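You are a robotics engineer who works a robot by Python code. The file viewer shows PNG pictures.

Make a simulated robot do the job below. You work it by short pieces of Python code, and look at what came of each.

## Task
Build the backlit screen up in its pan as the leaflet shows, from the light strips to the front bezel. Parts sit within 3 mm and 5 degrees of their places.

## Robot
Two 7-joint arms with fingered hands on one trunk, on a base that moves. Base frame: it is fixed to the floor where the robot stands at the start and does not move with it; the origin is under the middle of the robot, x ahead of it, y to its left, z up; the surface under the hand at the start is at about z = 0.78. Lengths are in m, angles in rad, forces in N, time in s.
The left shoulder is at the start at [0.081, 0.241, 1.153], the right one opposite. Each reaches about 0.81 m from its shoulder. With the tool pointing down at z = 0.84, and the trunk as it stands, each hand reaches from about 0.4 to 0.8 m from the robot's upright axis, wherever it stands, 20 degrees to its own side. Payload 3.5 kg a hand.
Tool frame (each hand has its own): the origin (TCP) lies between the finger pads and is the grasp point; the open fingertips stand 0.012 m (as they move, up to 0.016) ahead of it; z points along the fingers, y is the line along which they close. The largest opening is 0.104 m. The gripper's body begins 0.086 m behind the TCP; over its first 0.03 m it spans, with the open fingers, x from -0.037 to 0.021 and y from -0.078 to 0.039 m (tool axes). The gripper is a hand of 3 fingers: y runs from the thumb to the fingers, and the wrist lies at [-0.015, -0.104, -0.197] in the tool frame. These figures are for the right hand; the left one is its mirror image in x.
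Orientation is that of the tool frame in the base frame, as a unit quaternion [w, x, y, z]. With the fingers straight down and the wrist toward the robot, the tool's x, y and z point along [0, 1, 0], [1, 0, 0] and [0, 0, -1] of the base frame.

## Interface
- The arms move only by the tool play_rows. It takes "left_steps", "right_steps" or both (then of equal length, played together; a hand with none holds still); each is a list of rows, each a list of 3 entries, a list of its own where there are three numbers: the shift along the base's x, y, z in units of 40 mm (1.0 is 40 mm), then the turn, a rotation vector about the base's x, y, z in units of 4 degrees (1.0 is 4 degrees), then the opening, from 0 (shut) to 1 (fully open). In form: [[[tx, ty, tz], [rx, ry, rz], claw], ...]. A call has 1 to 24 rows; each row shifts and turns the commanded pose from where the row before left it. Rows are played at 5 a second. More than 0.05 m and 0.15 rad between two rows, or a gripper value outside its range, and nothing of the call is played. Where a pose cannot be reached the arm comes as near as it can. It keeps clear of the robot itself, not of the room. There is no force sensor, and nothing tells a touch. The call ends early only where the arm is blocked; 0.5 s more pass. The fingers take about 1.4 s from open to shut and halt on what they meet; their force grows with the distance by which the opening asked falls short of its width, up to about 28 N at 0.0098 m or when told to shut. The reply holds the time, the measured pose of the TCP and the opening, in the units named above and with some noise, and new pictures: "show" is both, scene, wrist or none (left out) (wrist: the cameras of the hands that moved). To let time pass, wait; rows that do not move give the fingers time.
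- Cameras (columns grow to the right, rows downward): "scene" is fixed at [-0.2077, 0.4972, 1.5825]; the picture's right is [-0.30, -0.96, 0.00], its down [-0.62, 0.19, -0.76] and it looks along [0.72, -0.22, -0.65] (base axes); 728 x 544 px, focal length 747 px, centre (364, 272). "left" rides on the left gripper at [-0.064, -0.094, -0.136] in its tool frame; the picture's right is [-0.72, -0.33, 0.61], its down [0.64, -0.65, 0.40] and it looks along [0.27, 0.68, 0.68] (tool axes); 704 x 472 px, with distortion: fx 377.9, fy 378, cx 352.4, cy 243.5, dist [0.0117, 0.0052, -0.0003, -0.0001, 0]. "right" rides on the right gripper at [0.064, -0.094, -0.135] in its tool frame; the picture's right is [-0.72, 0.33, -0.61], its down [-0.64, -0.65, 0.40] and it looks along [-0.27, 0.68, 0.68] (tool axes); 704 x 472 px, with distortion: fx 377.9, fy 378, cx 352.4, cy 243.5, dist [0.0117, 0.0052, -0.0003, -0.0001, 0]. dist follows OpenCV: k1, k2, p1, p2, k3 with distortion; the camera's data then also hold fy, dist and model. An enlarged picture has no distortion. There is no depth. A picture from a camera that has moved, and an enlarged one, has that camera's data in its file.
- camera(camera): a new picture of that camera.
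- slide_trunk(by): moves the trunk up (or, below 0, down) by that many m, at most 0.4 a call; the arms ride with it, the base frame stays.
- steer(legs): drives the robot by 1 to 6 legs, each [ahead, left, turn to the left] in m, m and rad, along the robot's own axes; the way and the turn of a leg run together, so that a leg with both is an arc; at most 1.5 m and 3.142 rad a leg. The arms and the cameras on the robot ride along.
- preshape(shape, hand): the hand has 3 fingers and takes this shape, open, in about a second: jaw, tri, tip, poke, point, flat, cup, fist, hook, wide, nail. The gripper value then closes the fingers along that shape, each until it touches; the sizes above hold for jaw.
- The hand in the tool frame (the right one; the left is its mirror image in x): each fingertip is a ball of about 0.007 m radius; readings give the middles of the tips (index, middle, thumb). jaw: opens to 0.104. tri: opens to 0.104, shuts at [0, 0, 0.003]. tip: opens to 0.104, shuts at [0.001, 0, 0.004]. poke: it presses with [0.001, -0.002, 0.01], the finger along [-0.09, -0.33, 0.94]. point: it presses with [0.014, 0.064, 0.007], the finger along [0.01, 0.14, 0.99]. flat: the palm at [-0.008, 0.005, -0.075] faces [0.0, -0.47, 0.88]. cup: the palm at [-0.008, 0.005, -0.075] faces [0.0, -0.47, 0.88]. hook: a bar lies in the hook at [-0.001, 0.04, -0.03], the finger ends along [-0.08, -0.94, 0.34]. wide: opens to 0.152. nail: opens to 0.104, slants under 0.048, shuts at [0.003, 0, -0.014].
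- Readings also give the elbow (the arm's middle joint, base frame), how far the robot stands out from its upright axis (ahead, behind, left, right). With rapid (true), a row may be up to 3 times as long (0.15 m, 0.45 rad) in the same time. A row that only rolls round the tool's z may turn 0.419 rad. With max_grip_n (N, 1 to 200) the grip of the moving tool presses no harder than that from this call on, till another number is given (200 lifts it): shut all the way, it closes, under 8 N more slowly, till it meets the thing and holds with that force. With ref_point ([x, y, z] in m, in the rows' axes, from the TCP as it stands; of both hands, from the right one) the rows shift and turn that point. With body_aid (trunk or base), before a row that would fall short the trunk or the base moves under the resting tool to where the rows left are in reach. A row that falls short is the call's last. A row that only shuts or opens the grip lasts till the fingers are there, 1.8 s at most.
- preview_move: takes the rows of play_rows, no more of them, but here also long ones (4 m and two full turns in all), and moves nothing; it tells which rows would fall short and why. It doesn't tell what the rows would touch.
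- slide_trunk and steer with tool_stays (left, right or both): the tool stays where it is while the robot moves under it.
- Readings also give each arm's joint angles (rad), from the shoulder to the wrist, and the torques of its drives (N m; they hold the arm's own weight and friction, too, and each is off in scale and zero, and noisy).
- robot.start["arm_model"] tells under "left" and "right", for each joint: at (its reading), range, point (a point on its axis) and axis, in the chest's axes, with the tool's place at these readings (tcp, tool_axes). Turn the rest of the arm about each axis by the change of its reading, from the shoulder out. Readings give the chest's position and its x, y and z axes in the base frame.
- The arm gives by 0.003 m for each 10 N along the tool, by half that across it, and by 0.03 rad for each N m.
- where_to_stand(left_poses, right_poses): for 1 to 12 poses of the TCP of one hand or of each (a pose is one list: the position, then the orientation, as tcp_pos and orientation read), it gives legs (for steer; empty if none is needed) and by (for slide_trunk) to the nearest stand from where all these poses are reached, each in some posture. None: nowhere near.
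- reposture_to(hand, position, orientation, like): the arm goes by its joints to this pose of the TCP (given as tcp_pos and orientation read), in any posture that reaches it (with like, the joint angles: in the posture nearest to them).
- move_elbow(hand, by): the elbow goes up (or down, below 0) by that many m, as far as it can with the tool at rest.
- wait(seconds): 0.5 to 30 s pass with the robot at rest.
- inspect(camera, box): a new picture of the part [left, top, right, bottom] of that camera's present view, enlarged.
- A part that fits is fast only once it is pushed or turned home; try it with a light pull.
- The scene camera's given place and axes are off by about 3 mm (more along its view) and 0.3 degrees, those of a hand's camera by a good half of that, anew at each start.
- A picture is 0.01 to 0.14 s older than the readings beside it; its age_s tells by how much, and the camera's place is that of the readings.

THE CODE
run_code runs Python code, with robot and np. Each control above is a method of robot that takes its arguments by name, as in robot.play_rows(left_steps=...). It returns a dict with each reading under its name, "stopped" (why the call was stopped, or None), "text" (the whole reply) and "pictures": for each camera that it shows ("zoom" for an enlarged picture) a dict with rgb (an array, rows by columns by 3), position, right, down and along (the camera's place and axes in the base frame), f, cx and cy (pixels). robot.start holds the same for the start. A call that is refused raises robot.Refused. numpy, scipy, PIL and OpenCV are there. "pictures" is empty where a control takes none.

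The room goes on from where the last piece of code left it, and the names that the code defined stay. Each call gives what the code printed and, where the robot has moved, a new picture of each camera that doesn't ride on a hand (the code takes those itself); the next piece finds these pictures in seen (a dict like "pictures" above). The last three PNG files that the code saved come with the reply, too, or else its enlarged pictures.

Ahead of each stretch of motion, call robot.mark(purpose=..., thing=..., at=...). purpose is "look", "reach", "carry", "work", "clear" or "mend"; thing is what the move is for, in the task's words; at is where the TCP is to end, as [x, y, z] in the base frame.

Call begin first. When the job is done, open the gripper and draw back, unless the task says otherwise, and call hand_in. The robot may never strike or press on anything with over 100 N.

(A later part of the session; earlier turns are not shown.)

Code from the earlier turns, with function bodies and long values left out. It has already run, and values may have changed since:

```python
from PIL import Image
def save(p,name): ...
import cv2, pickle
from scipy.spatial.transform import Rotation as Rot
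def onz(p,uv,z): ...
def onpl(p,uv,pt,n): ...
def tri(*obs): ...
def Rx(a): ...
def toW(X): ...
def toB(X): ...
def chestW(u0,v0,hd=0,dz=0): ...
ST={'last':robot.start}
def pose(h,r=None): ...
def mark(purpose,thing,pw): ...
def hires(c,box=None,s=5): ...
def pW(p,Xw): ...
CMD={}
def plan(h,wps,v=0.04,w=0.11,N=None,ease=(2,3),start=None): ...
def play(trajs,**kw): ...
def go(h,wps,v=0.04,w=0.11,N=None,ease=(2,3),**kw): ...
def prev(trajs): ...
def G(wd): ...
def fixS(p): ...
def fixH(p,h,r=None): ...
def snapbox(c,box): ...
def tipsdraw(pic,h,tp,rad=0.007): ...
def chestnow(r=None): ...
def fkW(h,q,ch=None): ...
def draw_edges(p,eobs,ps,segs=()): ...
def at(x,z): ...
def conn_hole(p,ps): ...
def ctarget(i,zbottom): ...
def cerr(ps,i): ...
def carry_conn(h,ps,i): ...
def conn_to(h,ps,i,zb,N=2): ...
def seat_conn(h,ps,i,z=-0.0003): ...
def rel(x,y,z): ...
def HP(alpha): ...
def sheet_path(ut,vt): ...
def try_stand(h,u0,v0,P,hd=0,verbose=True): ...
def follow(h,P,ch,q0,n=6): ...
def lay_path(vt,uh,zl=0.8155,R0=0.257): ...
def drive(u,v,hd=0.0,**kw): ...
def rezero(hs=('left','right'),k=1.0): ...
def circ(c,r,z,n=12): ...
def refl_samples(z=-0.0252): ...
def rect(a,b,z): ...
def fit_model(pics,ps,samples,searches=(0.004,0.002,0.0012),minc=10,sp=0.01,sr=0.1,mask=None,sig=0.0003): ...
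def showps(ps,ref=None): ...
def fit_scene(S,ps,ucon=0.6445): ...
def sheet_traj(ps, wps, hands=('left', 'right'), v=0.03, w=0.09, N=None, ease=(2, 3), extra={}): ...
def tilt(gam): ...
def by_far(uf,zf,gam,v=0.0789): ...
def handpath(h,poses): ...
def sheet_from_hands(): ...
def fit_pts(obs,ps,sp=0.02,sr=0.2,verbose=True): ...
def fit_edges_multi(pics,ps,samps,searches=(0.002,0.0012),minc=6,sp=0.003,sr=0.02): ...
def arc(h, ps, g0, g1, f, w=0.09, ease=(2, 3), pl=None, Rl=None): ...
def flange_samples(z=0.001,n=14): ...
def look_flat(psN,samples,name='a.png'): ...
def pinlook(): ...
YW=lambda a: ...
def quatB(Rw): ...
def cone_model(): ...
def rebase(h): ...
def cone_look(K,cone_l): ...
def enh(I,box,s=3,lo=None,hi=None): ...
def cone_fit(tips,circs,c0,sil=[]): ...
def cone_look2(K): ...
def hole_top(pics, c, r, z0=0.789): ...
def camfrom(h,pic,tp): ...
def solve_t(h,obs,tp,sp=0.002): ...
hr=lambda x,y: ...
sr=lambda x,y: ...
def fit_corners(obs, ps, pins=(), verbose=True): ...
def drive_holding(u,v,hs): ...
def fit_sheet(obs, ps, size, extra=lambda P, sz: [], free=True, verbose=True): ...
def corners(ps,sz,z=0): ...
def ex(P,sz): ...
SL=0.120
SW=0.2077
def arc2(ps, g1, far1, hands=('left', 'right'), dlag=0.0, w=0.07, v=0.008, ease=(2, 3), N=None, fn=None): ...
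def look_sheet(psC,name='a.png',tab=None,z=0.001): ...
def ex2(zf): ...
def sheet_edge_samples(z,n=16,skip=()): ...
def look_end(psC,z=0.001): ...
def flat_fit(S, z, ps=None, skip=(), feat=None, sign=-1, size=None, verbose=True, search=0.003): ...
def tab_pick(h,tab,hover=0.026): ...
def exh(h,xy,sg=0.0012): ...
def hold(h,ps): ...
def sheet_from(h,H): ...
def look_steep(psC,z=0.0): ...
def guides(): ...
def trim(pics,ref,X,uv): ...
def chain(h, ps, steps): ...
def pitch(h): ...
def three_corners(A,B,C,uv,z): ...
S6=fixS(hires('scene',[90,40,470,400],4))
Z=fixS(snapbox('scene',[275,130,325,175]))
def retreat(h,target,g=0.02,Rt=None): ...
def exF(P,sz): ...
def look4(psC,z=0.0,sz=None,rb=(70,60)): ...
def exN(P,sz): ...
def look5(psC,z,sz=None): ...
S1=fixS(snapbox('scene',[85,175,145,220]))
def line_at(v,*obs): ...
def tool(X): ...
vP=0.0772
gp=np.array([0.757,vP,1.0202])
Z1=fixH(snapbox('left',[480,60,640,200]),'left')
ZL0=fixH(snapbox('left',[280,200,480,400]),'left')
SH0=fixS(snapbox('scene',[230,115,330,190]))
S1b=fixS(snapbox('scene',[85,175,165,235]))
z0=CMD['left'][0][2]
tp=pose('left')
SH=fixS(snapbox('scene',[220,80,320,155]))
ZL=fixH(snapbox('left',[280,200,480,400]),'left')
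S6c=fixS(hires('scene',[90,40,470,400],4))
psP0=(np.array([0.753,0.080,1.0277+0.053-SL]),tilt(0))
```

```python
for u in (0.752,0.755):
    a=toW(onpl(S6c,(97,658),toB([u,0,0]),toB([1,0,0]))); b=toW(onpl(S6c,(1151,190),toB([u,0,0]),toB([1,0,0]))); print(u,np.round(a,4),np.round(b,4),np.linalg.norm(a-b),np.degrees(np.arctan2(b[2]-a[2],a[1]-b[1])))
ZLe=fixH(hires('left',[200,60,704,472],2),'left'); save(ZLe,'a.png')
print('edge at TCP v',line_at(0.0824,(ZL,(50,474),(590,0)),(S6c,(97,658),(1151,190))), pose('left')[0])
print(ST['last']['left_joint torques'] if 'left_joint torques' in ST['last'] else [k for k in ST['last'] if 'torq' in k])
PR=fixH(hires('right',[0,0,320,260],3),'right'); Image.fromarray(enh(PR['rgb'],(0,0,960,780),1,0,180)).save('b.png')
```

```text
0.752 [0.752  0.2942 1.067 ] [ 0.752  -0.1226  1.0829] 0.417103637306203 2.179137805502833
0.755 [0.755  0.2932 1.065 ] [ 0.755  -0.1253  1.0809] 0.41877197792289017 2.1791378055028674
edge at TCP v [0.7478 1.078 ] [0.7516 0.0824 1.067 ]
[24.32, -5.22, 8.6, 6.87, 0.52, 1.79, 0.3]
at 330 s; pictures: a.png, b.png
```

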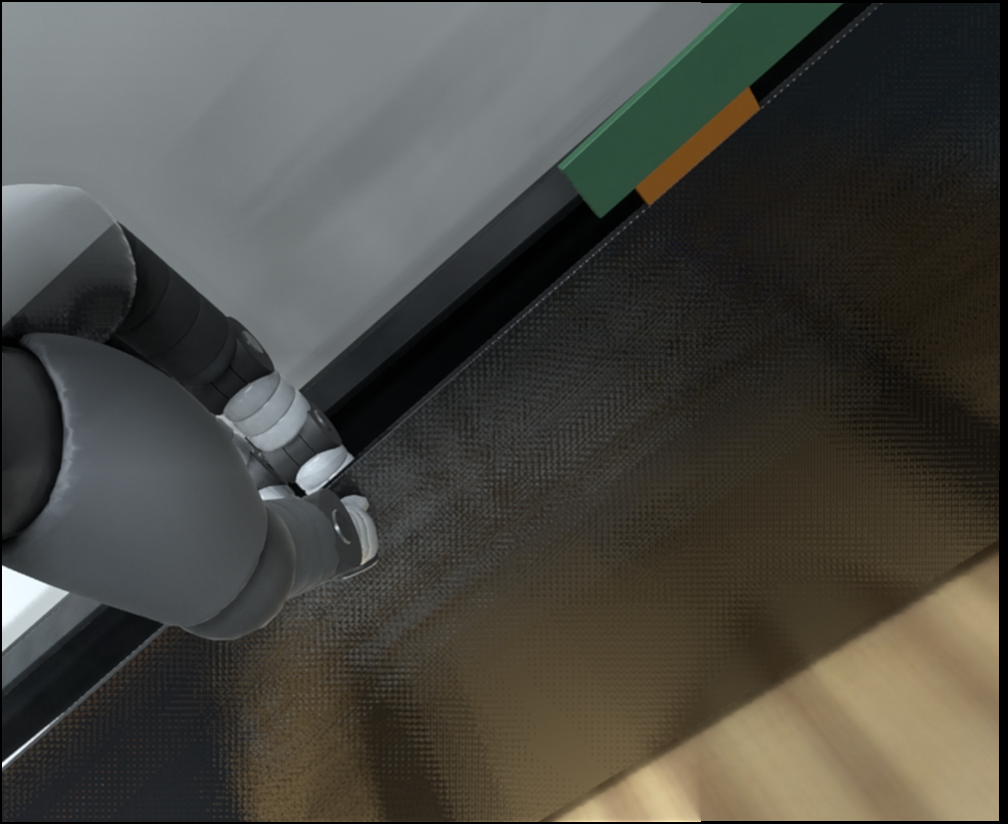

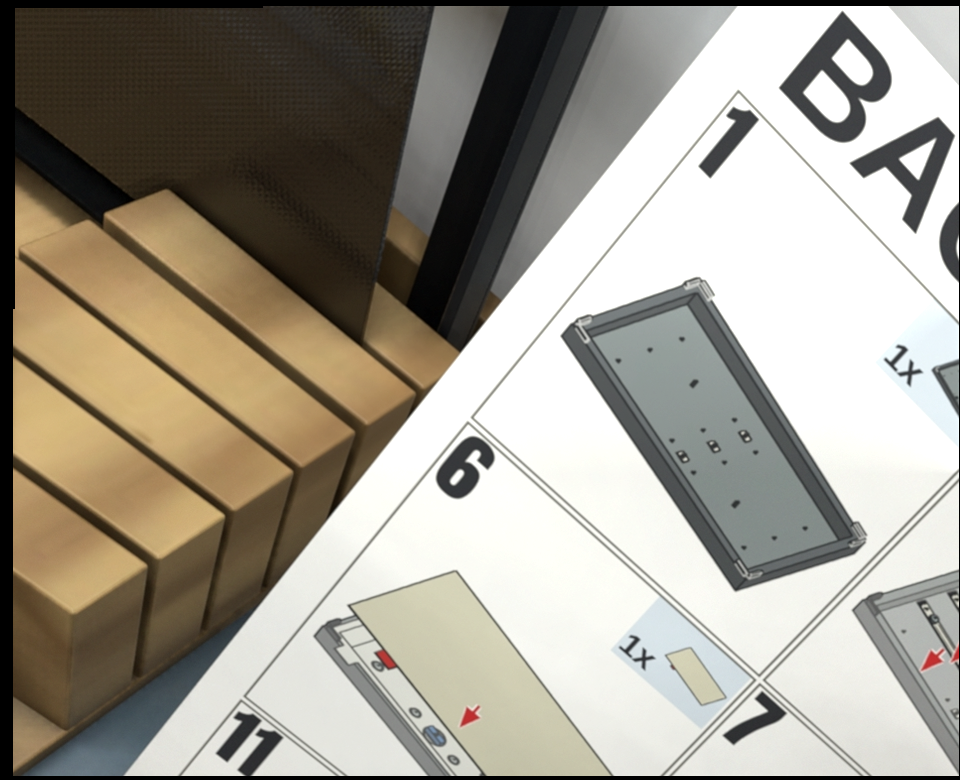

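```python
p=CMD['left'][0].copy()
tr=plan('left',[(p+[-0.006,0,0.022],Rx(np.radians(1.0))@HP(7),0.0,0.01),(p+[-0.012,0,0.048],Rx(np.radians(2.0))@HP(6),0.0)],v=0.014,ease=(2,3))
o=prev({'left':tr})
if 'every row' in o['text']:
    play({'left':tr}); print(ST['last']['left_fingertips'],ST['last']['left_joint torques'])
    S6c=fixS(hires('scene',[90,40,470,400],4)); psP0=(np.array([0.74,0.083,1.075+0.048-SL]),tilt(0))
    Image.fromarray(enh(draw_edges(S6c,[],psP0,rect(SL,SW,0)),(0,0,1520,1440),1,0,200)).save('a.png')
    PR=fixH(hires('right',[0,0,320,260],3),'right'); Image.fromarray(enh(PR['rgb'],(0,0,960,780),1,0,180)).save('b.png')
    ZL=fixH(snapbox('left',[280,200,480,400]),'left'); save(ZL,'c.png')
```

```text
every row is in reach
left fingertips at the last pose, as now bent (base frame): [[0.653, 0.359, 1.119], [0.646, 0.374, 1.118], [0.641, 0.359, 1.12]]
left t=332.7 pos [0.7354 0.0775 1.1205] err mm [-0.6  0.3 -0.8] deg [ 0.05  0.21 -0.17] w 0.0001 q [ 1.76  0.13 -0.97  1.08  0.71 -1.58  0.69]
[[-0.0065, 0.0071, 0.0031], [0.0079, 0.0021, 0.0028], [-0.002, 0.0051, -0.002]] [15.88, 0.76, 4.53, 2.05, -0.43, 0.5, 0.08]
at 333 s; pictures: scene, a.png, b.png, c.png
```

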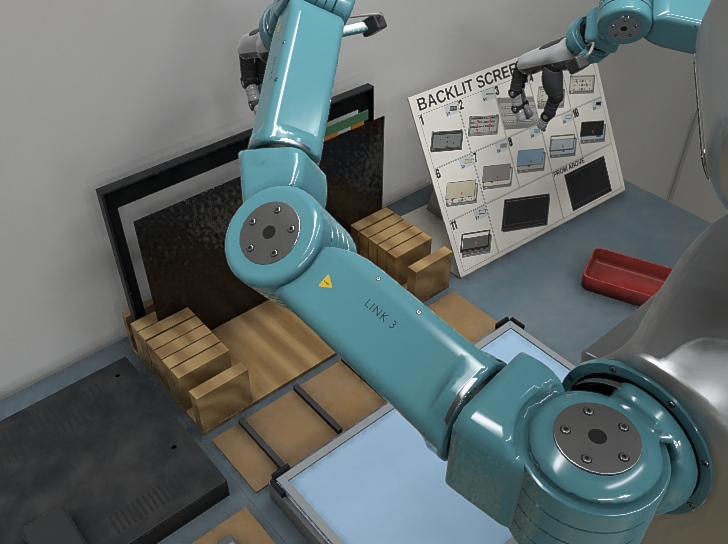

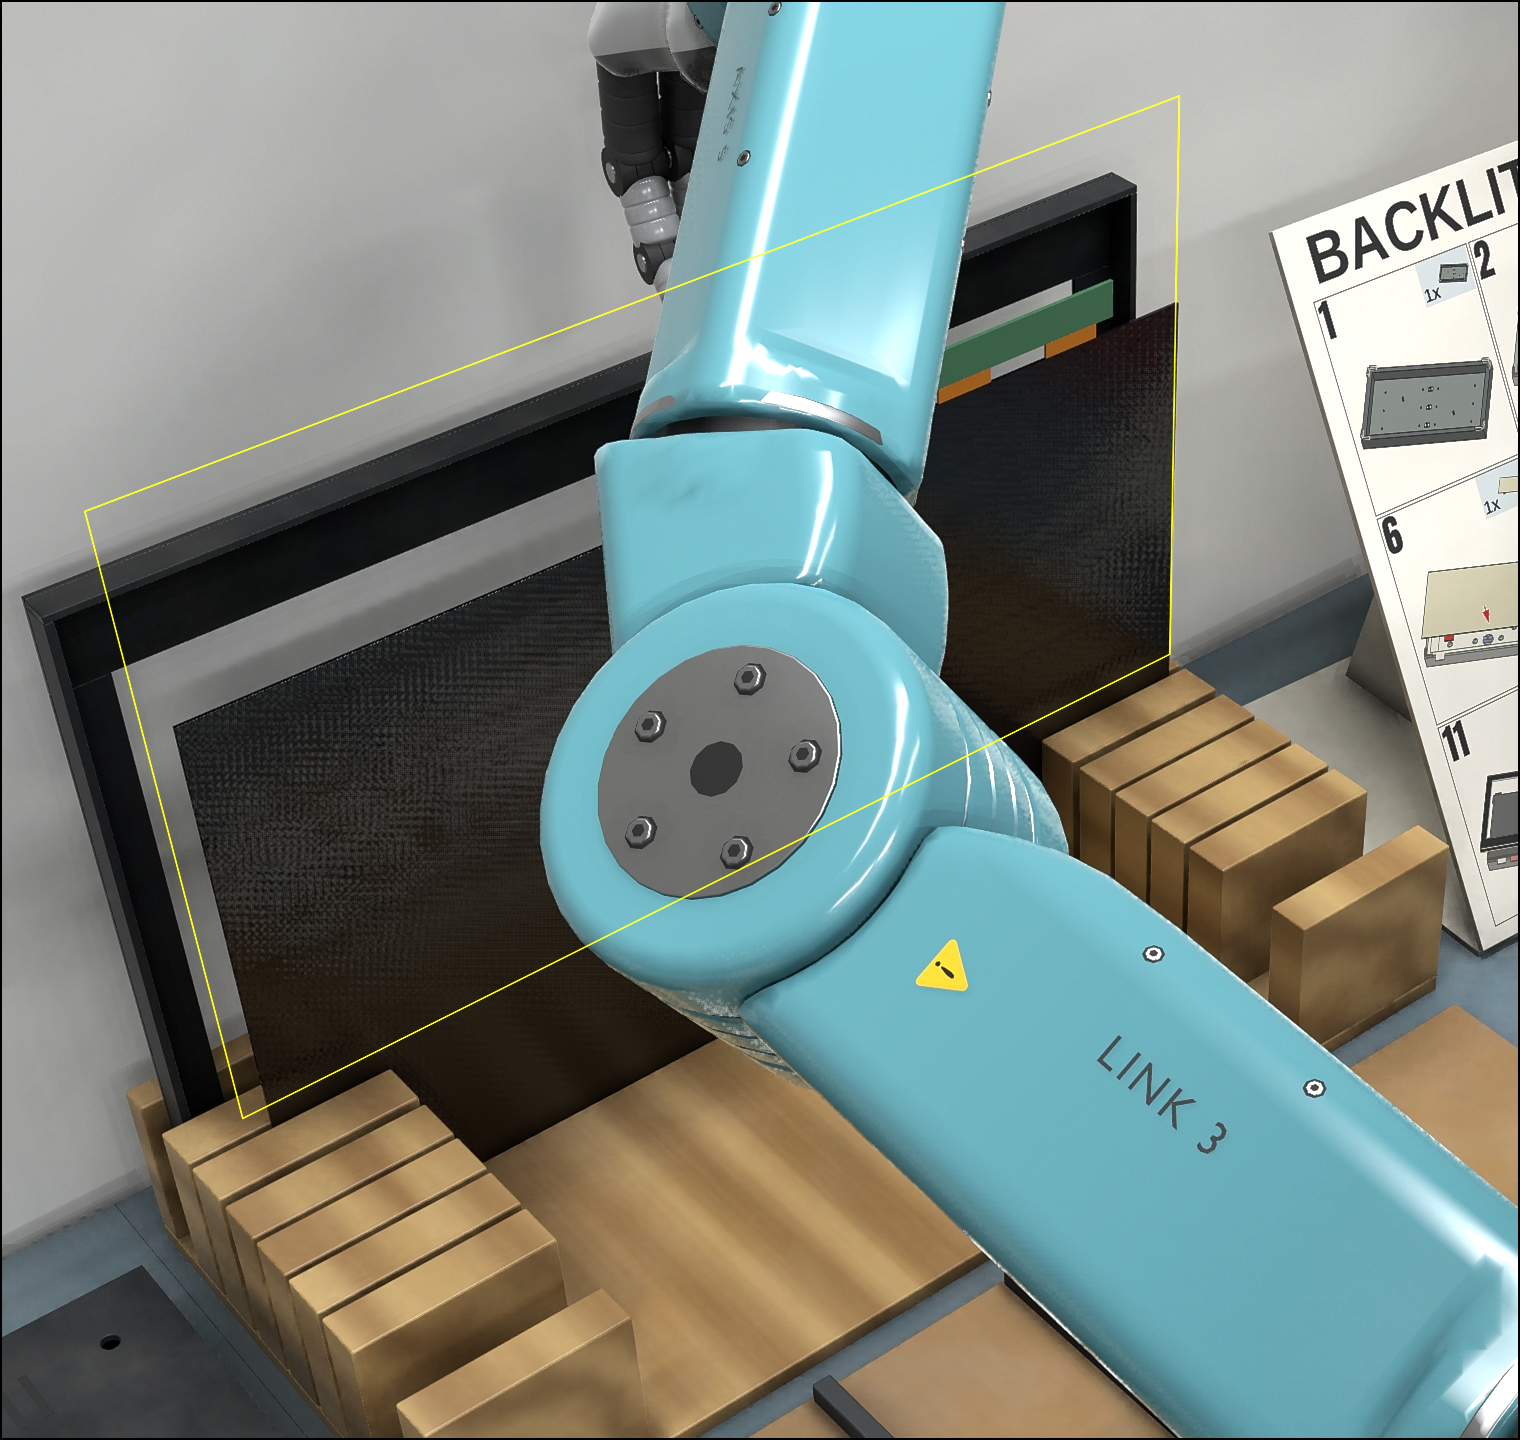

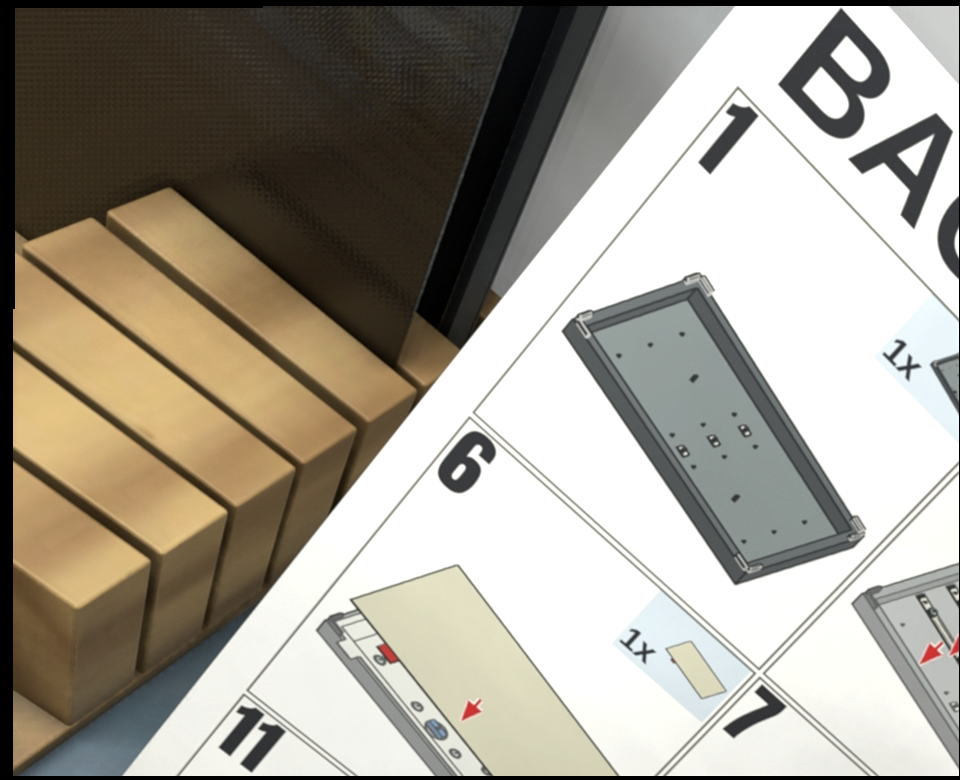

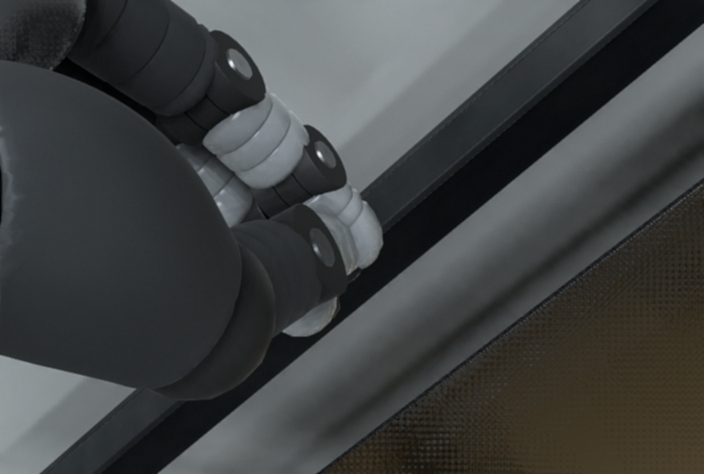

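```python
def jac(h,q,ch=None):
    P,O,pts=fkW(h,q,ch); J=np.zeros((6,7))
    for i in range(7):
        dq=np.array(q,float); dq[i]+=1e-5; P2,O2,_=fkW(h,dq,ch); J[:3,i]=(P2[0]-P[0])/1e-5; J[3:,i]=Rot.from_matrix(O2[0]@O[0].T).as_rotvec()/1e-5
    return J
qa=[1.62,0.2,-0.98,1.2,0.62,-1.47,0.77]; ta=np.array([24.32,-5.22,8.6,6.87,0.52,1.79,0.3]); tb=np.array([15.88,0.76,4.53,2.05,-0.43,0.5,0.08])
J=jac('left',qa); print(np.round(J,3))
dt=ta-tb
F=np.linalg.lstsq(J[:3].T,dt,rcond=None)[0]; print('force by the arm',F,'res',np.round(dt-J[:3].T@F,2))
W_=np.linalg.lstsq(J.T,dt,rcond=None)[0]; print('wrench',np.round(W_,2),'res',np.round(dt-J.T@W_,2))
print(ST['last']['text'][:1500])
A=fixS(snapbox('scene',[115,295,195,355])); B=fixS(snapbox('scene',[340,195,420,255]))
Image.fromarray(np.hstack([enh(A['rgb'],(0,0,728,544),1,0,180),enh(B['rgb'],(0,0,728,544),1,0,180)])).save('a.png')
C=fixH(snapbox('right',[100,70,180,150]),'right'); Image.fromarray(enh(C['rgb'],(0,0,704,474),1,0,180)).save('b.png')
```

```text
[[ 0.081  0.155  0.035 -0.128 -0.128  0.12   0.011]
 [-0.     0.623 -0.004 -0.266 -0.162 -0.152 -0.035]
 [ 0.618 -0.019  0.274  0.172 -0.085  0.105  0.011]
 [-0.001  0.124 -0.973  0.006 -0.568 -0.473 -0.727]
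 [-1.    -0.    -0.197 -0.546  0.687 -0.723 -0.003]
 [ 0.     0.992  0.121 -0.838 -0.452 -0.504  0.687]]
force by the arm [-8.2822 -6.6354 14.6524] res [ 0.05 -0.28  0.32 -0.53  0.06 -0.27 -0.09]
wrench [-4.68 -8.09 16.29  0.25  1.15  0.14] res [-0.1  -0.06  0.2  -0.   -0.16 -0.07 -0.1 ]
time: 332.7
left_tcp_pos: [0.6463, 0.3594, 1.1205]
left_orientation: [0.013, 0.553, 0.832, 0.052]
left_grip_width: 0.0001
left_shape: jaw
left_fingertips: [[-0.0065, 0.0071, 0.0031], [0.0079, 0.0021, 0.0028], [-0.002, 0.0051, -0.002]]
left_joint angles: [1.763, 0.133, -0.97, 1.079, 0.709, -1.583, 0.693]
left_joint torques: [15.88, 0.76, 4.53, 2.05, -0.43, 0.5, 0.08]
left_elbow: [0.2985, 0.4035, 1.1758]
right_tcp_pos: [0.6918, -0.0534, 1.0195]
right_orientation: [0.002, 0.554, 0.832, 0.0]
right_grip_width: 0.0189
right_shape: jaw
right_fingertips: [[0.0064, 0.0169, 0.0043], [-0.0112, 0.0167, 0.0044], [-0.0011, -0.0178, 0.0028]]
right_joint angles: [1.82, 1.105, -1.449, 1.84, 1.208, -1.272, 0.778]
right_joint torques: [10.9, -0.62, 6.27, -0.01, -0.32, 0.5, 0.02]
right_elbow: [0.464, -0.3456, 1.1689]
left joints allow a turn about the tool's z of: [1.047, -0.873]
trunk travel left (down, up): [-0.247, 0.507]
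robot x, y, heading: [0.046, 0.0207, 0.401]
stands out: [0.728, 0.24, 0.335, 0.564]
chest position: [0.1036, 0.0419, 1.1547]
chest axes: [[0.9068, 0.3846, -0.1725], [-0.3905, 0.9206, 0.0], [0.1588, 0.0674, 0.985]]
at 333 s; pictures: a.png, b.png
```

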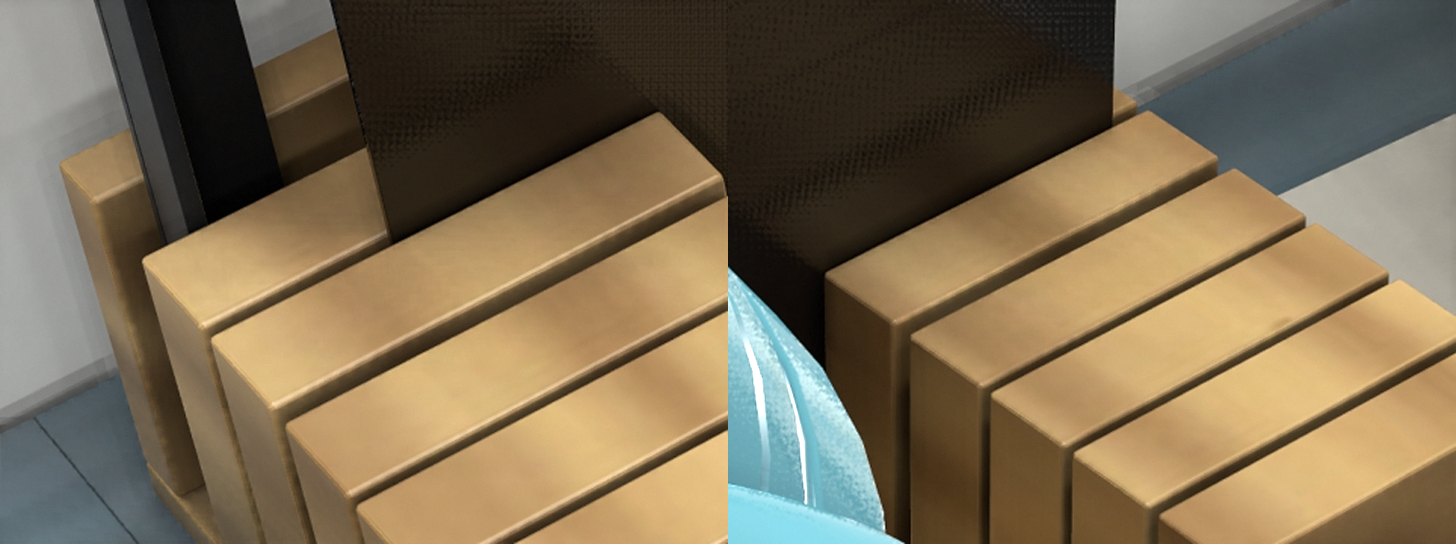

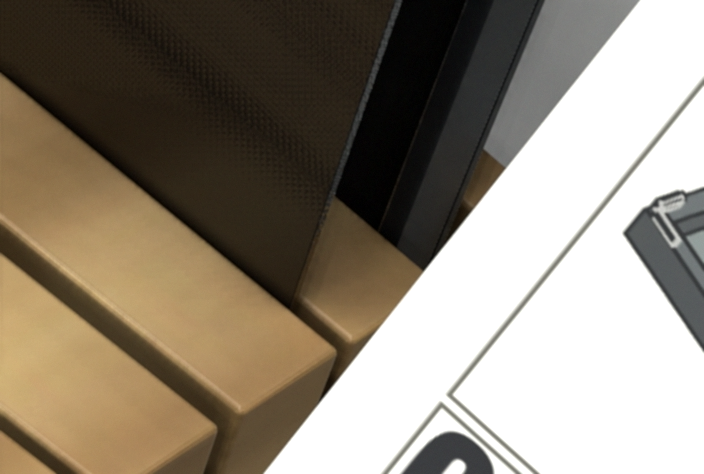

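```python
A2_=fixS(snapbox('scene',[125,318,165,348])); B2_=fixS(snapbox('scene',[380,200,420,230])); C2_=fixH(snapbox('right',[120,110,160,140]),'right')
Image.fromarray(np.hstack([enh(A2_['rgb'],(0,0,728,544),1,0,180),enh(B2_['rgb'],(0,0,728,544),1,0,180)])).save('a.png'); Image.fromarray(enh(C2_['rgb'],(0,0,704,474),1,0,180)).save('b.png')
for n,uv in (('last blk front',(98,197)),('blk6 back',(143,262)),('blk6 front',(203,328)),('blk5 back',(212,340)),('blk5 front',(275,405)),('blk4 back',(287,425)),('blk4 front',(351,497)),('blk3 back',(359,511)),('blk5 back in',(659,113)),('panel at slot',(391,241))):
    print(n,np.round(toW(onz(A,uv,0.852)),4))
for n,uv in (('R blk5 back in',(826-728,273)),('R blk5 back out',(1148-728,111)),('R blk5 front in',(899-728,324)),('R blk4 back in',(911-728,338))):
    print(n,np.round(toW(onz(B,uv,0.852)),4))
for n,uv in (('panel TL',(173,726)),('panel TR',(1177,302))): print(n,np.round(toW(onz(S6c,uv,1.0277)),4))
ZLe=fixH(hires('left',[200,60,704,472],2),'left'); save(ZLe,'c.png')
```

```text
last blk front [0.8005 0.3038 0.852 ]
blk6 back [0.7827 0.3052 0.852 ]
blk6 front [0.7637 0.3049 0.852 ]
blk5 back [0.7605 0.3051 0.852 ]
blk5 front [0.7418 0.3043 0.852 ]
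blk4 back [0.7368 0.305  0.852 ]
blk4 front [0.7172 0.3048 0.852 ]
blk3 back [0.7139 0.3053 0.852 ]
blk5 back in [0.7606 0.2276 0.852 ]
panel at slot [0.7621 0.2738 0.852 ]
R blk5 back in [ 0.7603 -0.0746  0.852 ]
R blk5 back out [ 0.7601 -0.1517  0.852 ]
R blk5 front in [ 0.7403 -0.0749  0.852 ]
R blk4 back in [ 0.7358 -0.0739  0.852 ]
panel TL [0.7599 0.2741 1.0277]
panel TR [ 0.7588 -0.1424  1.0277]
at 333 s; pictures: a.png, b.png, c.png
```

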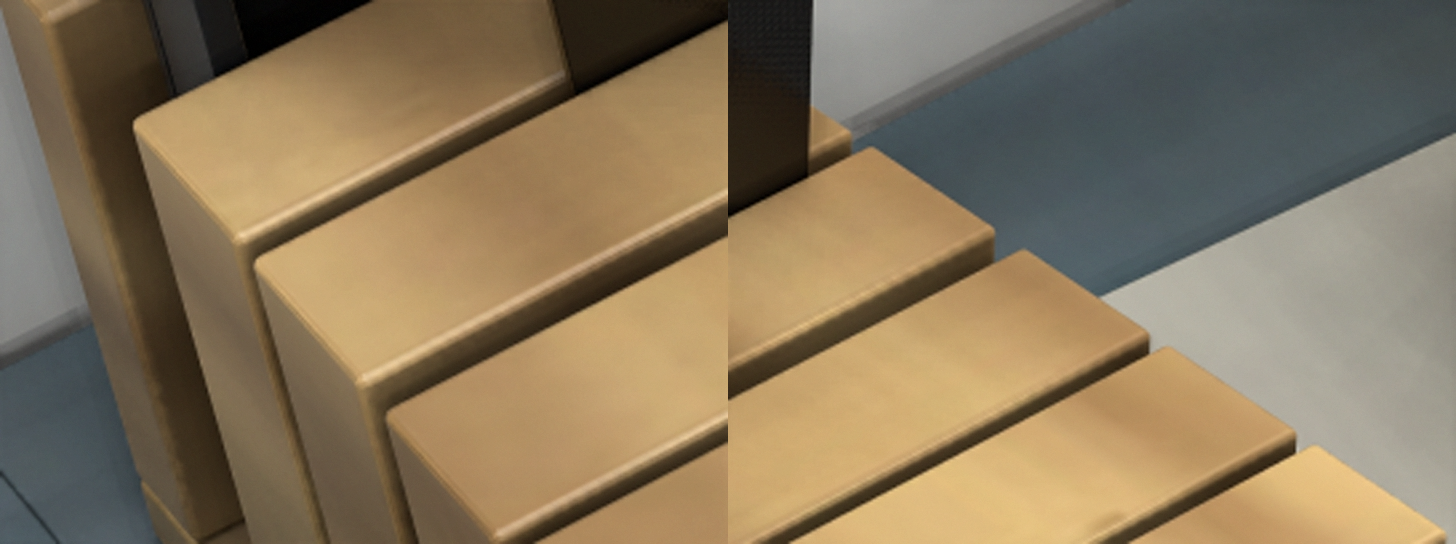

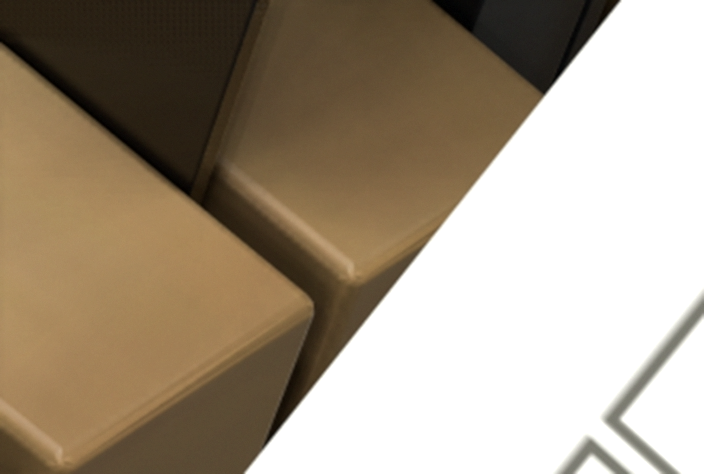

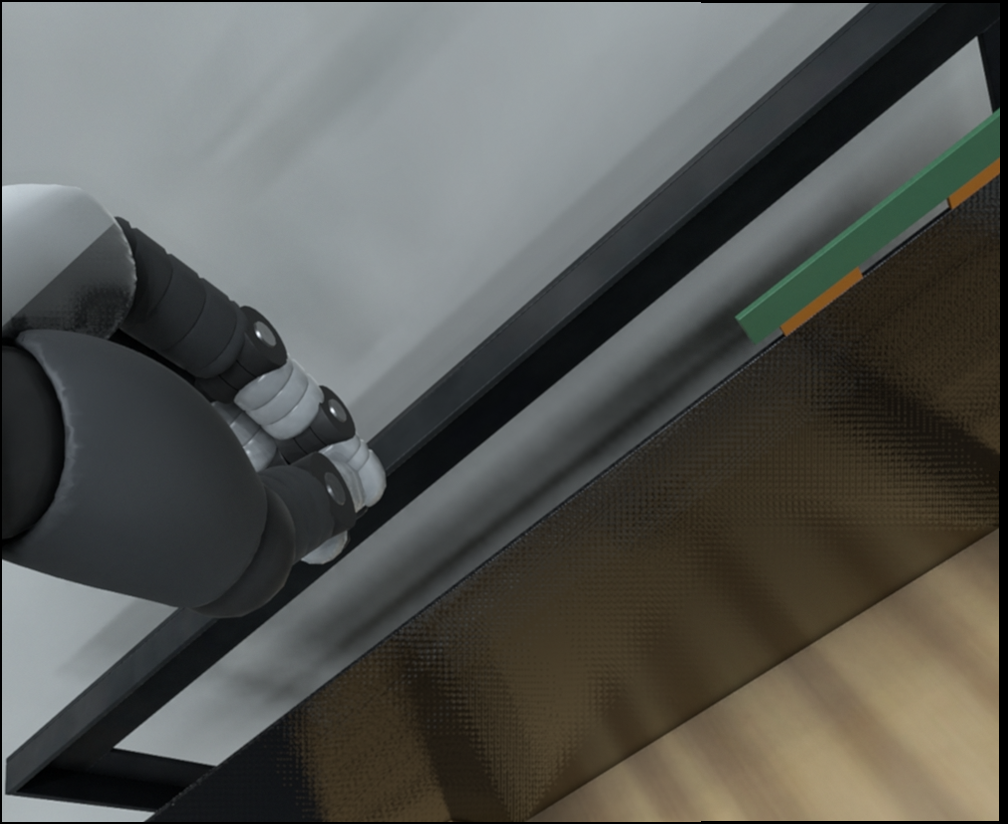

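```python
vL,vR=0.191,-0.041
rezero(('left',))
hL=np.array([0.747,vL,1.050]); hR=np.array([0.744,vR,1.073])
trL=plan('left',[(np.array([0.732,0.16,1.095]),HP(28),G(0.016),0.03),(hL,HP(40),G(0.016))],v=0.03,N=12)
trR=plan('right',[(np.array([0.655,-0.16,1.075]),HP(22),G(0.016),0.06),(np.array([0.715,-0.055,1.088]),HP(40),G(0.015),0.03),(hR,HP(42),G(0.015))],v=0.04,N=12)
o=prev({'left':trL,'right':trR})
for h,v_,z_,a_ in (('left',vL,1.0203,40),('right',vR,1.0415,42)):
    q=ST['last'][h+'_joint angles']; tr={'left':trL,'right':trR}[h]
    P=[CMD[h]]+[(t[0],t[1]) for t in tr[3::4]]+[(np.array([0.758,v_,z_]),HP(a_)),(np.array([0.758,v_,z_+0.05]),HP(a_-3)),(np.array([0.752,v_,z_+0.06]),HP(6)),(np.array([0.745,v_,z_+0.092]),HP(6))]
    o=follow(h,P,chestnow(),q); print(h); [print('  ',x) for x in o[3:]]
    for v0 in (0.04,0.08):
        vv=v_+0.013; L_=0.232 if h=='left' else 0.254
        P=[(np.array([0.395,vv,z_+0.092]),HP(6))]+[(np.array([0.46-L_*np.sin(np.radians(g)),vv,0.823+L_*np.cos(np.radians(g))]),HP(a)) for g,a in ((12,28),(35,45),(60,64),(79,74),(89,76))]
        o2=follow(h,P,chestW(-0.30,v0),o[-1][0]); print(' v0',v0,[ (x[1],x[2]) for x in o2])
```

```text
every row is in reach
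left fingertips at the last pose, as now bent (base frame): [[0.622, 0.464, 1.053], [0.612, 0.477, 1.049], [0.615, 0.467, 1.055]]
right fingertips at the last pose, as now bent (base frame): [[0.712, 0.265, 1.081], [0.718, 0.249, 1.081], [0.69, 0.248, 1.058]]
left
   (array([ 1.55,  0.76, -1.37,  1.78,  0.2 , -1.05,  1.32]), np.float64(0.0), np.float64(0.73), array([0.37, 0.42, 1.11]))
   (array([ 1.47,  0.73, -1.35,  1.72,  0.12, -1.  ,  1.34]), np.float64(0.0), np.float64(0.8), array([0.37, 0.42, 1.09]))
   (array([ 1.58,  0.72, -1.3 ,  1.7 ,  0.33, -1.06,  1.19]), np.float64(0.0), np.float64(0.81), array([0.38, 0.42, 1.12]))
   (array([ 1.82,  0.5 , -1.3 ,  1.21,  1.04, -1.3 ,  0.7 ]), np.float64(0.0), np.float64(0.7), array([0.41, 0.36, 1.18]))
   (array([ 1.91,  0.5 , -1.33,  1.2 ,  1.11, -1.34,  0.7 ]), np.float64(0.0), np.float64(0.67), array([0.41, 0.36, 1.2 ]))
 v0 0.04 [(np.float64(0.0), np.float64(0.68)), (np.float64(0.0), np.float64(0.93)), (np.float64(0.0), np.float64(0.44)), (np.float64(0.0), np.float64(0.42)), (np.float64(0.0), np.float64(0.64)), (np.float64(0.0), np.float64(0.68))]
 v0 0.08 [(np.float64(0.0), np.float64(0.67)), (np.float64(0.0), np.float64(0.89)), (np.float64(0.0), np.float64(0.48)), (np.float64(0.0), np.float64(0.46)), (np.float64(0.0), np.float64(0.62)), (np.float64(0.0), np.float64(0.67))]
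right
   (array([ 1.72,  0.33, -1.54,  1.61,  0.18, -1.28,  1.49]), np.float64(0.0), np.float64(0.72), array([ 0.43, -0.31,  1.14]))
   (array([ 1.62,  0.31, -1.51,  1.53,  0.09, -1.23,  1.48]), np.float64(0.0), np.float64(0.71), array([ 0.43, -0.31,  1.12]))
   (array([ 1.69,  0.3 , -1.41,  1.51,  0.25, -1.26,  1.33]), np.float64(0.0), np.float64(0.7), array([ 0.43, -0.3 ,  1.14]))
   (array([ 1.89,  0.07, -1.3 ,  0.9 ,  0.97, -1.36,  0.81]), np.float64(0.0), np.float64(0.47), array([ 0.43, -0.24,  1.2 ]))
   (array([ 1.98,  0.06, -1.36,  0.87,  1.07, -1.37,  0.81]), np.float64(0.0), np.float64(0.46), array([ 0.42, -0.23,  1.23]))
 v0 0.04 [(np.float64(0.0), np.float64(0.57)), (np.float64(0.0), np.float64(0.76)), (np.float64(0.0), np.float64(0.49)), (np.float64(0.0), np.float64(0.42)), (np.float64(0.0), np.float64(0.58)), (np.float64(0.0), np.float64(0.65))]
 v0 0.08 [(np.float64(0.0), np.float64(0.65)), (np.float64(0.0), np.float64(0.85)), (np.float64(0.0), np.float64(0.43)), (np.float64(0.0), np.float64(0.4)), (np.float64(0.0), np.float64(0.59)), (np.float64(0.0), np.float64(0.65))]
at 333 s; pictures: scene
```

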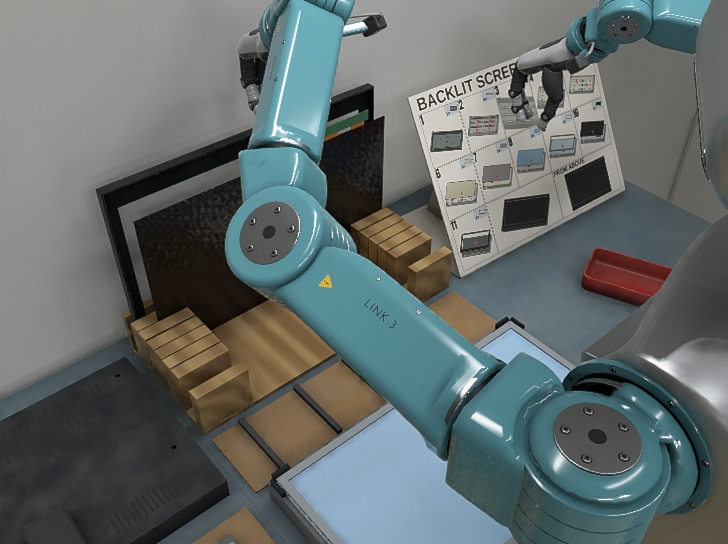

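```python
mark('mend','LCD panel',[0.758,vR,1.0415])
play({'left':trL,'right':trR})
print(ST['last']['left_fingertips'],ST['last']['right_fingertips'])
ZL=fixH(hires('left',[100,100,704,472],2),'left'); ZR=fixH(hires('right',[100,130,560,472],3),'right')
save(ZL,'a.png'); save(ZR,'b.png')
```

```text
left t=336.0 pos [0.7464 0.1894 1.0505] err mm [-0.6 -1.6  0.5] deg [-0.14  0.18  0.32] w 0.0143 q [ 1.28  0.67 -0.99  1.78  0.15 -1.1   1.06]
right t=336.0 pos [ 0.7445 -0.0428  1.074 ] err mm [ 0.5 -1.8  1. ] deg [ 0.11 -0.15 -0.19] w 0.0152 q [ 1.73  0.33 -1.56  1.6   0.19 -1.28  1.51]
[[-0.0063, 0.0152, 0.0042], [0.01, 0.0148, 0.0041], [-0.0003, -0.0174, 0.0026]] [[0.0062, 0.0141, 0.0047], [-0.0109, 0.0154, 0.0038], [0.0, -0.0148, 0.0027]]
at 336 s; pictures: scene, a.png, b.png
```

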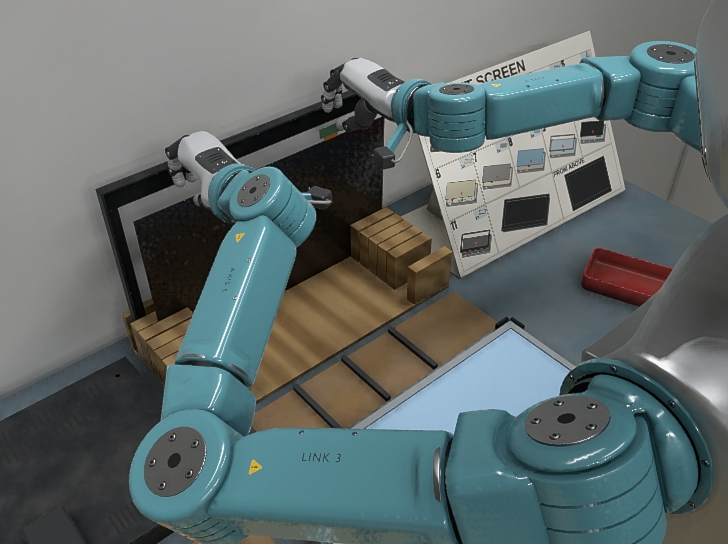

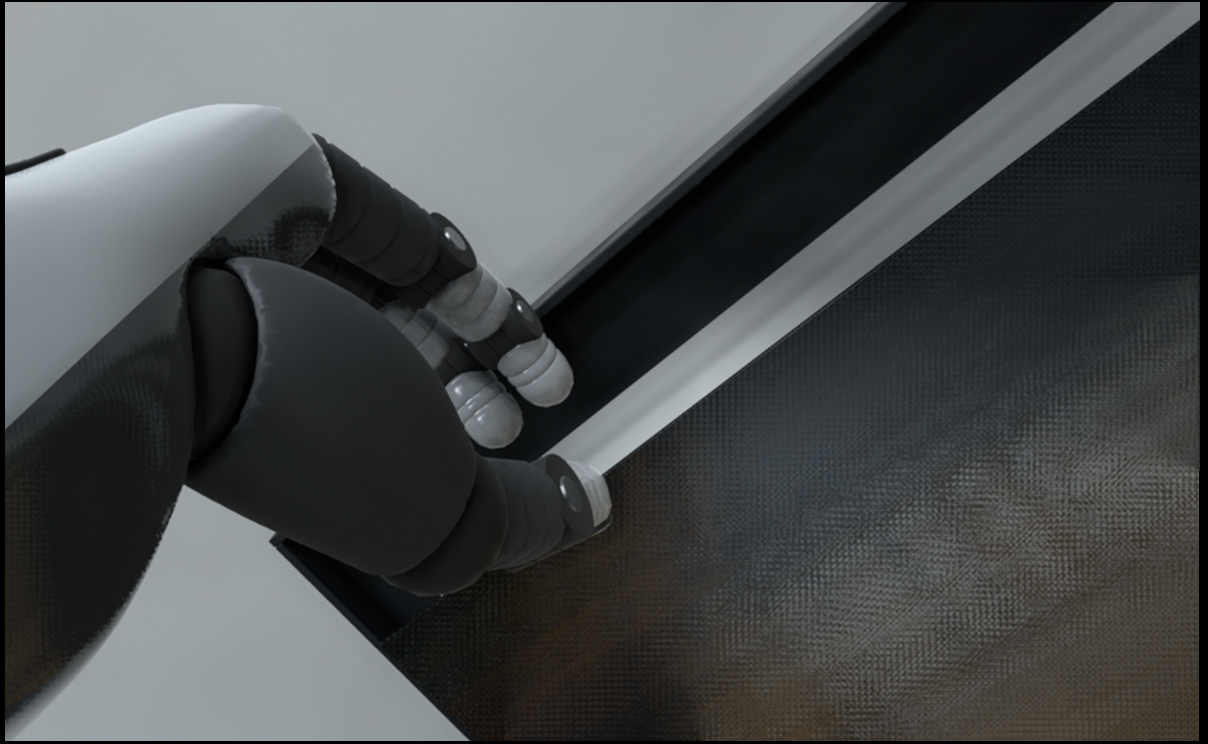

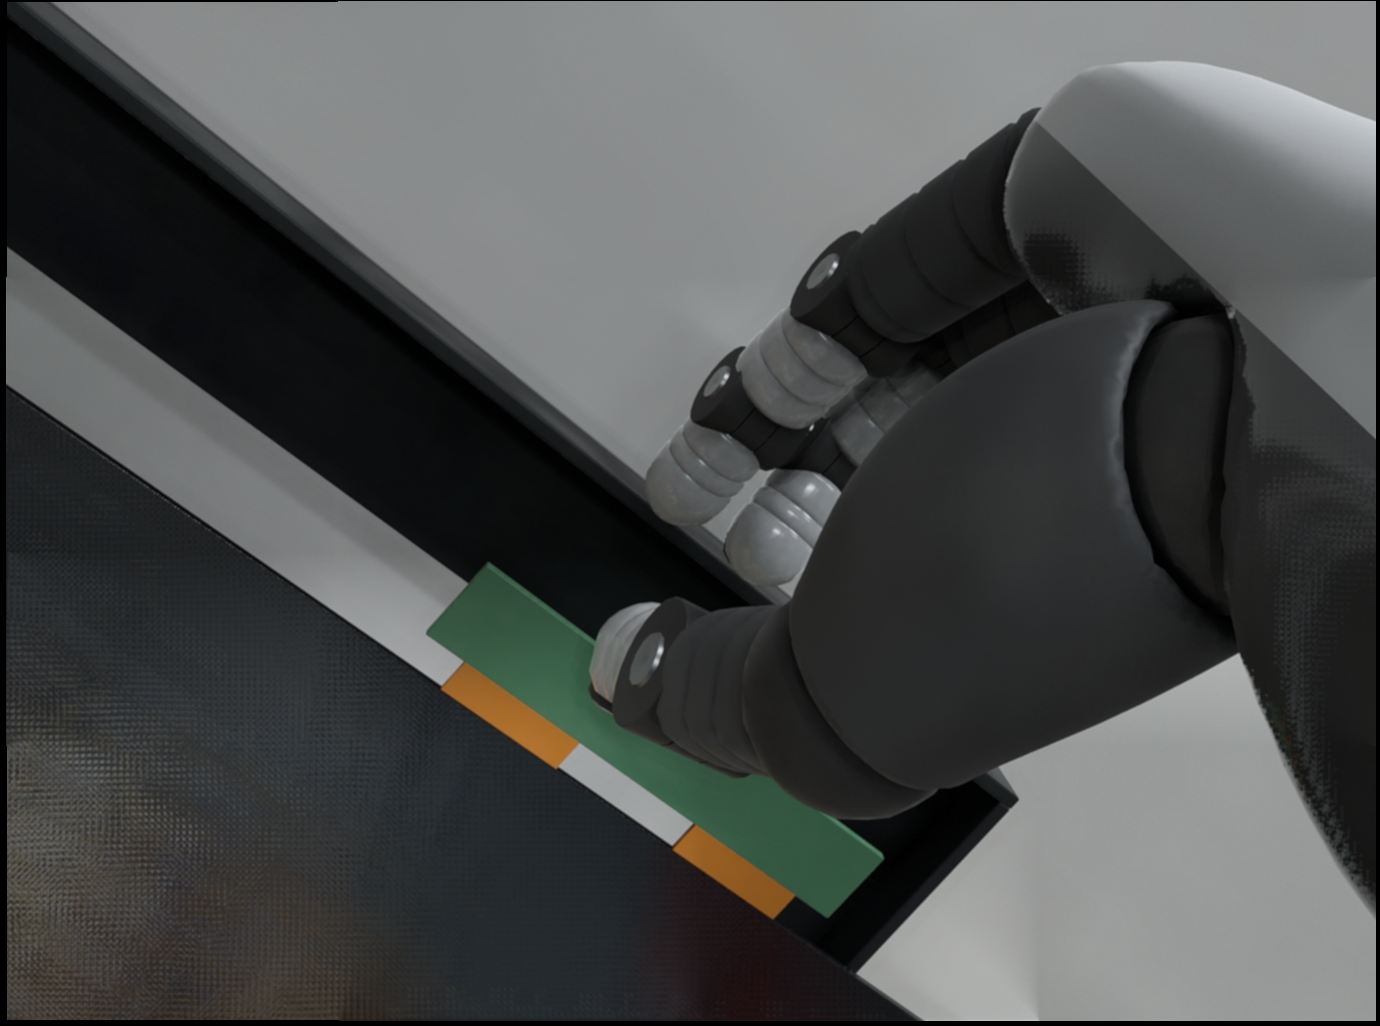

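```python
Zs=fixS(snapbox('scene',[300,70,380,150])); save(Zs,'a.png')
# right: pose of the board from its known shape, in the right hand's reading frame
for n,a,b in (('pcbTR front',(884,857),(1113,281)),('pcbBR front',(828,918),(1113,316)),('flex2 BR',(774,919),(1096,338)),('flex2 BL',(673,849),(1045,358)),('flex1 BR',(557,769),(990,381)),('flex1 BL',(441,689),(939,403)),('bez front top R',(1019,799),(1136,187))):
    X,r=tri((ZR,a),(S6c,b)); print(n,np.round(toW(X),4),np.round(r*1e3,2))
for n,a in (('pcbTL',(488,564)),('pcbBL',(426,633))): print(n,np.round(toW(onpl(ZR,a,toB([0.7585,0,0]),toB([1,0,0]))),4))
print('left: edge',line_at(0.19,(ZL,(604,474),(1200,19)),(S6c,(173,726),(600,545))))
X,r=tri((ZL,(270,540)),(S1,(191,236))); print('bez front top L',np.round(toW(X),4),r)
print(pose('left')[0],pose('right')[0])
```

```text
pcbTR front [ 0.7546 -0.1073  1.0506] [0.4 0.4]
pcbBR front [ 0.7562 -0.1087  1.035 ] [0.4 0.4]
flex2 BR [ 0.7557 -0.1001  1.0294] [0.6 0.6]
flex2 BL [ 0.7603 -0.0791  1.0269] [0.54 0.54]
flex1 BR [ 0.7609 -0.0532  1.0266] [0.36 0.36]
flex1 BL [ 0.7595 -0.0284  1.0274] [0.19 0.19]
bez front top R [ 0.7793 -0.14    1.0681] [0.57 0.57]
pcbTL [ 0.7585 -0.0201  1.0491]
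pcbBL [ 0.7585 -0.0201  1.0342]
left: edge [0.7615 1.0265]
bez front top L [0.7848 0.2963 1.0657] [0.0004 0.0004]
[0.7464 0.1894 1.0505] [ 0.7445 -0.0428  1.074 ]
at 336 s; pictures: a.png
```

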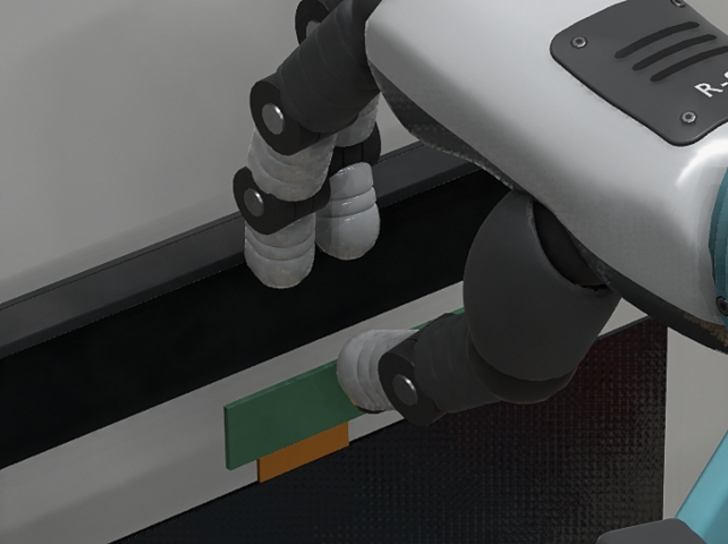

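```python
pts=[]
for a,pic,b in (((488,564),Zs,(227,408)),((426,633),Zs,(230,471)),((441,689),Zs,(261,483)),((557,769),Zs,(349,446)),((884,857),S6c,(1113,281)),((828,918),S6c,(1113,316)),((774,919),S6c,(1096,338))):
    X=toW(onpl(pic,b,toB([0.7583,0,0]),toB([1,0,0]))); pts.append((ZR,X,np.array(a,float))); print(np.round(X,4))
tpR=solve_t('right',pts,pose('right'),sp=0.003)
Image.fromarray(tipsdraw(Zs,'right',pose('right'))).save('a.png')
```

```text
[ 0.7583 -0.0195  1.0485]
[ 0.7583 -0.0196  1.0335]
[ 0.7583 -0.0276  1.0275]
[ 0.7583 -0.0515  1.0274]
[ 0.7583 -0.11    1.0481]
[ 0.7583 -0.11    1.0336]
[ 0.7583 -0.1017  1.0274]
shift mm [ 0.69  0.33 -1.09] res [ 0.1  -0.11  0.02  0.01  0.11 -0.08 -0.11 -0.07 -0.11  0.38  0.2  -0.13 -0.22  0.  ]
at 336 s; pictures: a.png
```

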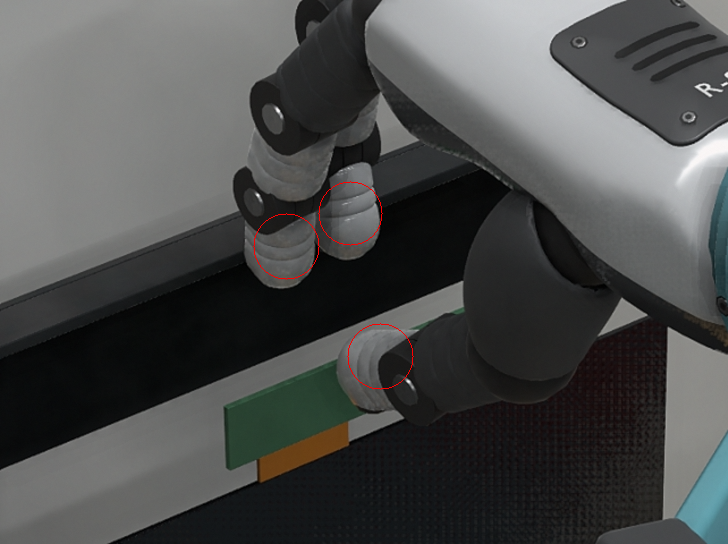

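```python
gL=np.array([0.759,0.192,1.0196]); gR=np.array([0.7562,-0.0392,1.0422])
trL=plan('left',[(gL+[-0.0005,0,0.014],HP(40),G(0.016),0.006),(gL,HP(40),G(0.016))],N=6,ease=(1,2))
trR=plan('right',[(gR+[-0.001,0,0.014],HP(42),G(0.015),0.006),(gR,HP(42),G(0.015))],N=6,ease=(1,2))
play({'left':trL,'right':trR})
T0={h:np.array(ST['last'][h+'_joint torques']) for h in ('left','right')}; print(T0)
def views(nm='a.png'):
    a=fixS(snapbox('scene',[300,80,380,150])); b=fixS(snapbox('scene',[150,150,230,220])); c=fixH(snapbox('right',[200,200,424,400]),'right'); d=fixH(snapbox('left',[280,200,504,400]),'left')
    f=lambda p:cv2.resize(np.array(p['rgb']),(728,520))
    Image.fromarray(np.vstack([np.hstack([f(b),f(a)]),np.hstack([f(d),f(c)])])).save(nm); return a,b,c,d
V=views()
S1b=fixS(snapbox('scene',[350,75,400,125])); save(S1b,'b.png'); print(pW(S1b,toW(onpl(S6c,(1136,187),toB([0.784,0,0]),toB([1,0,0])))))
```

```text
left t=337.7 pos [0.7585 0.1923 1.0207] err mm [-0.5  0.3  1.1] deg [-0.14  0.18  0.32] w 0.0143 q [ 1.23  0.64 -1.    1.71  0.09 -1.02  1.08]
right t=337.7 pos [ 0.7545 -0.0398  1.0431] err mm [-1.7 -0.6  0.9] deg [ 0.11 -0.15 -0.19] w 0.0152 q [ 1.68  0.31 -1.6   1.54  0.13 -1.23  1.56]
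{'left': array([13.28,  1.09,  6.14,  1.79, -0.72,  0.47,  0.09]), 'right': array([14.59,  0.15,  6.21,  0.57, -0.8 ,  0.08,  0.05])}
[353.1024 127.8364]
at 338 s; pictures: scene, a.png, b.png
```

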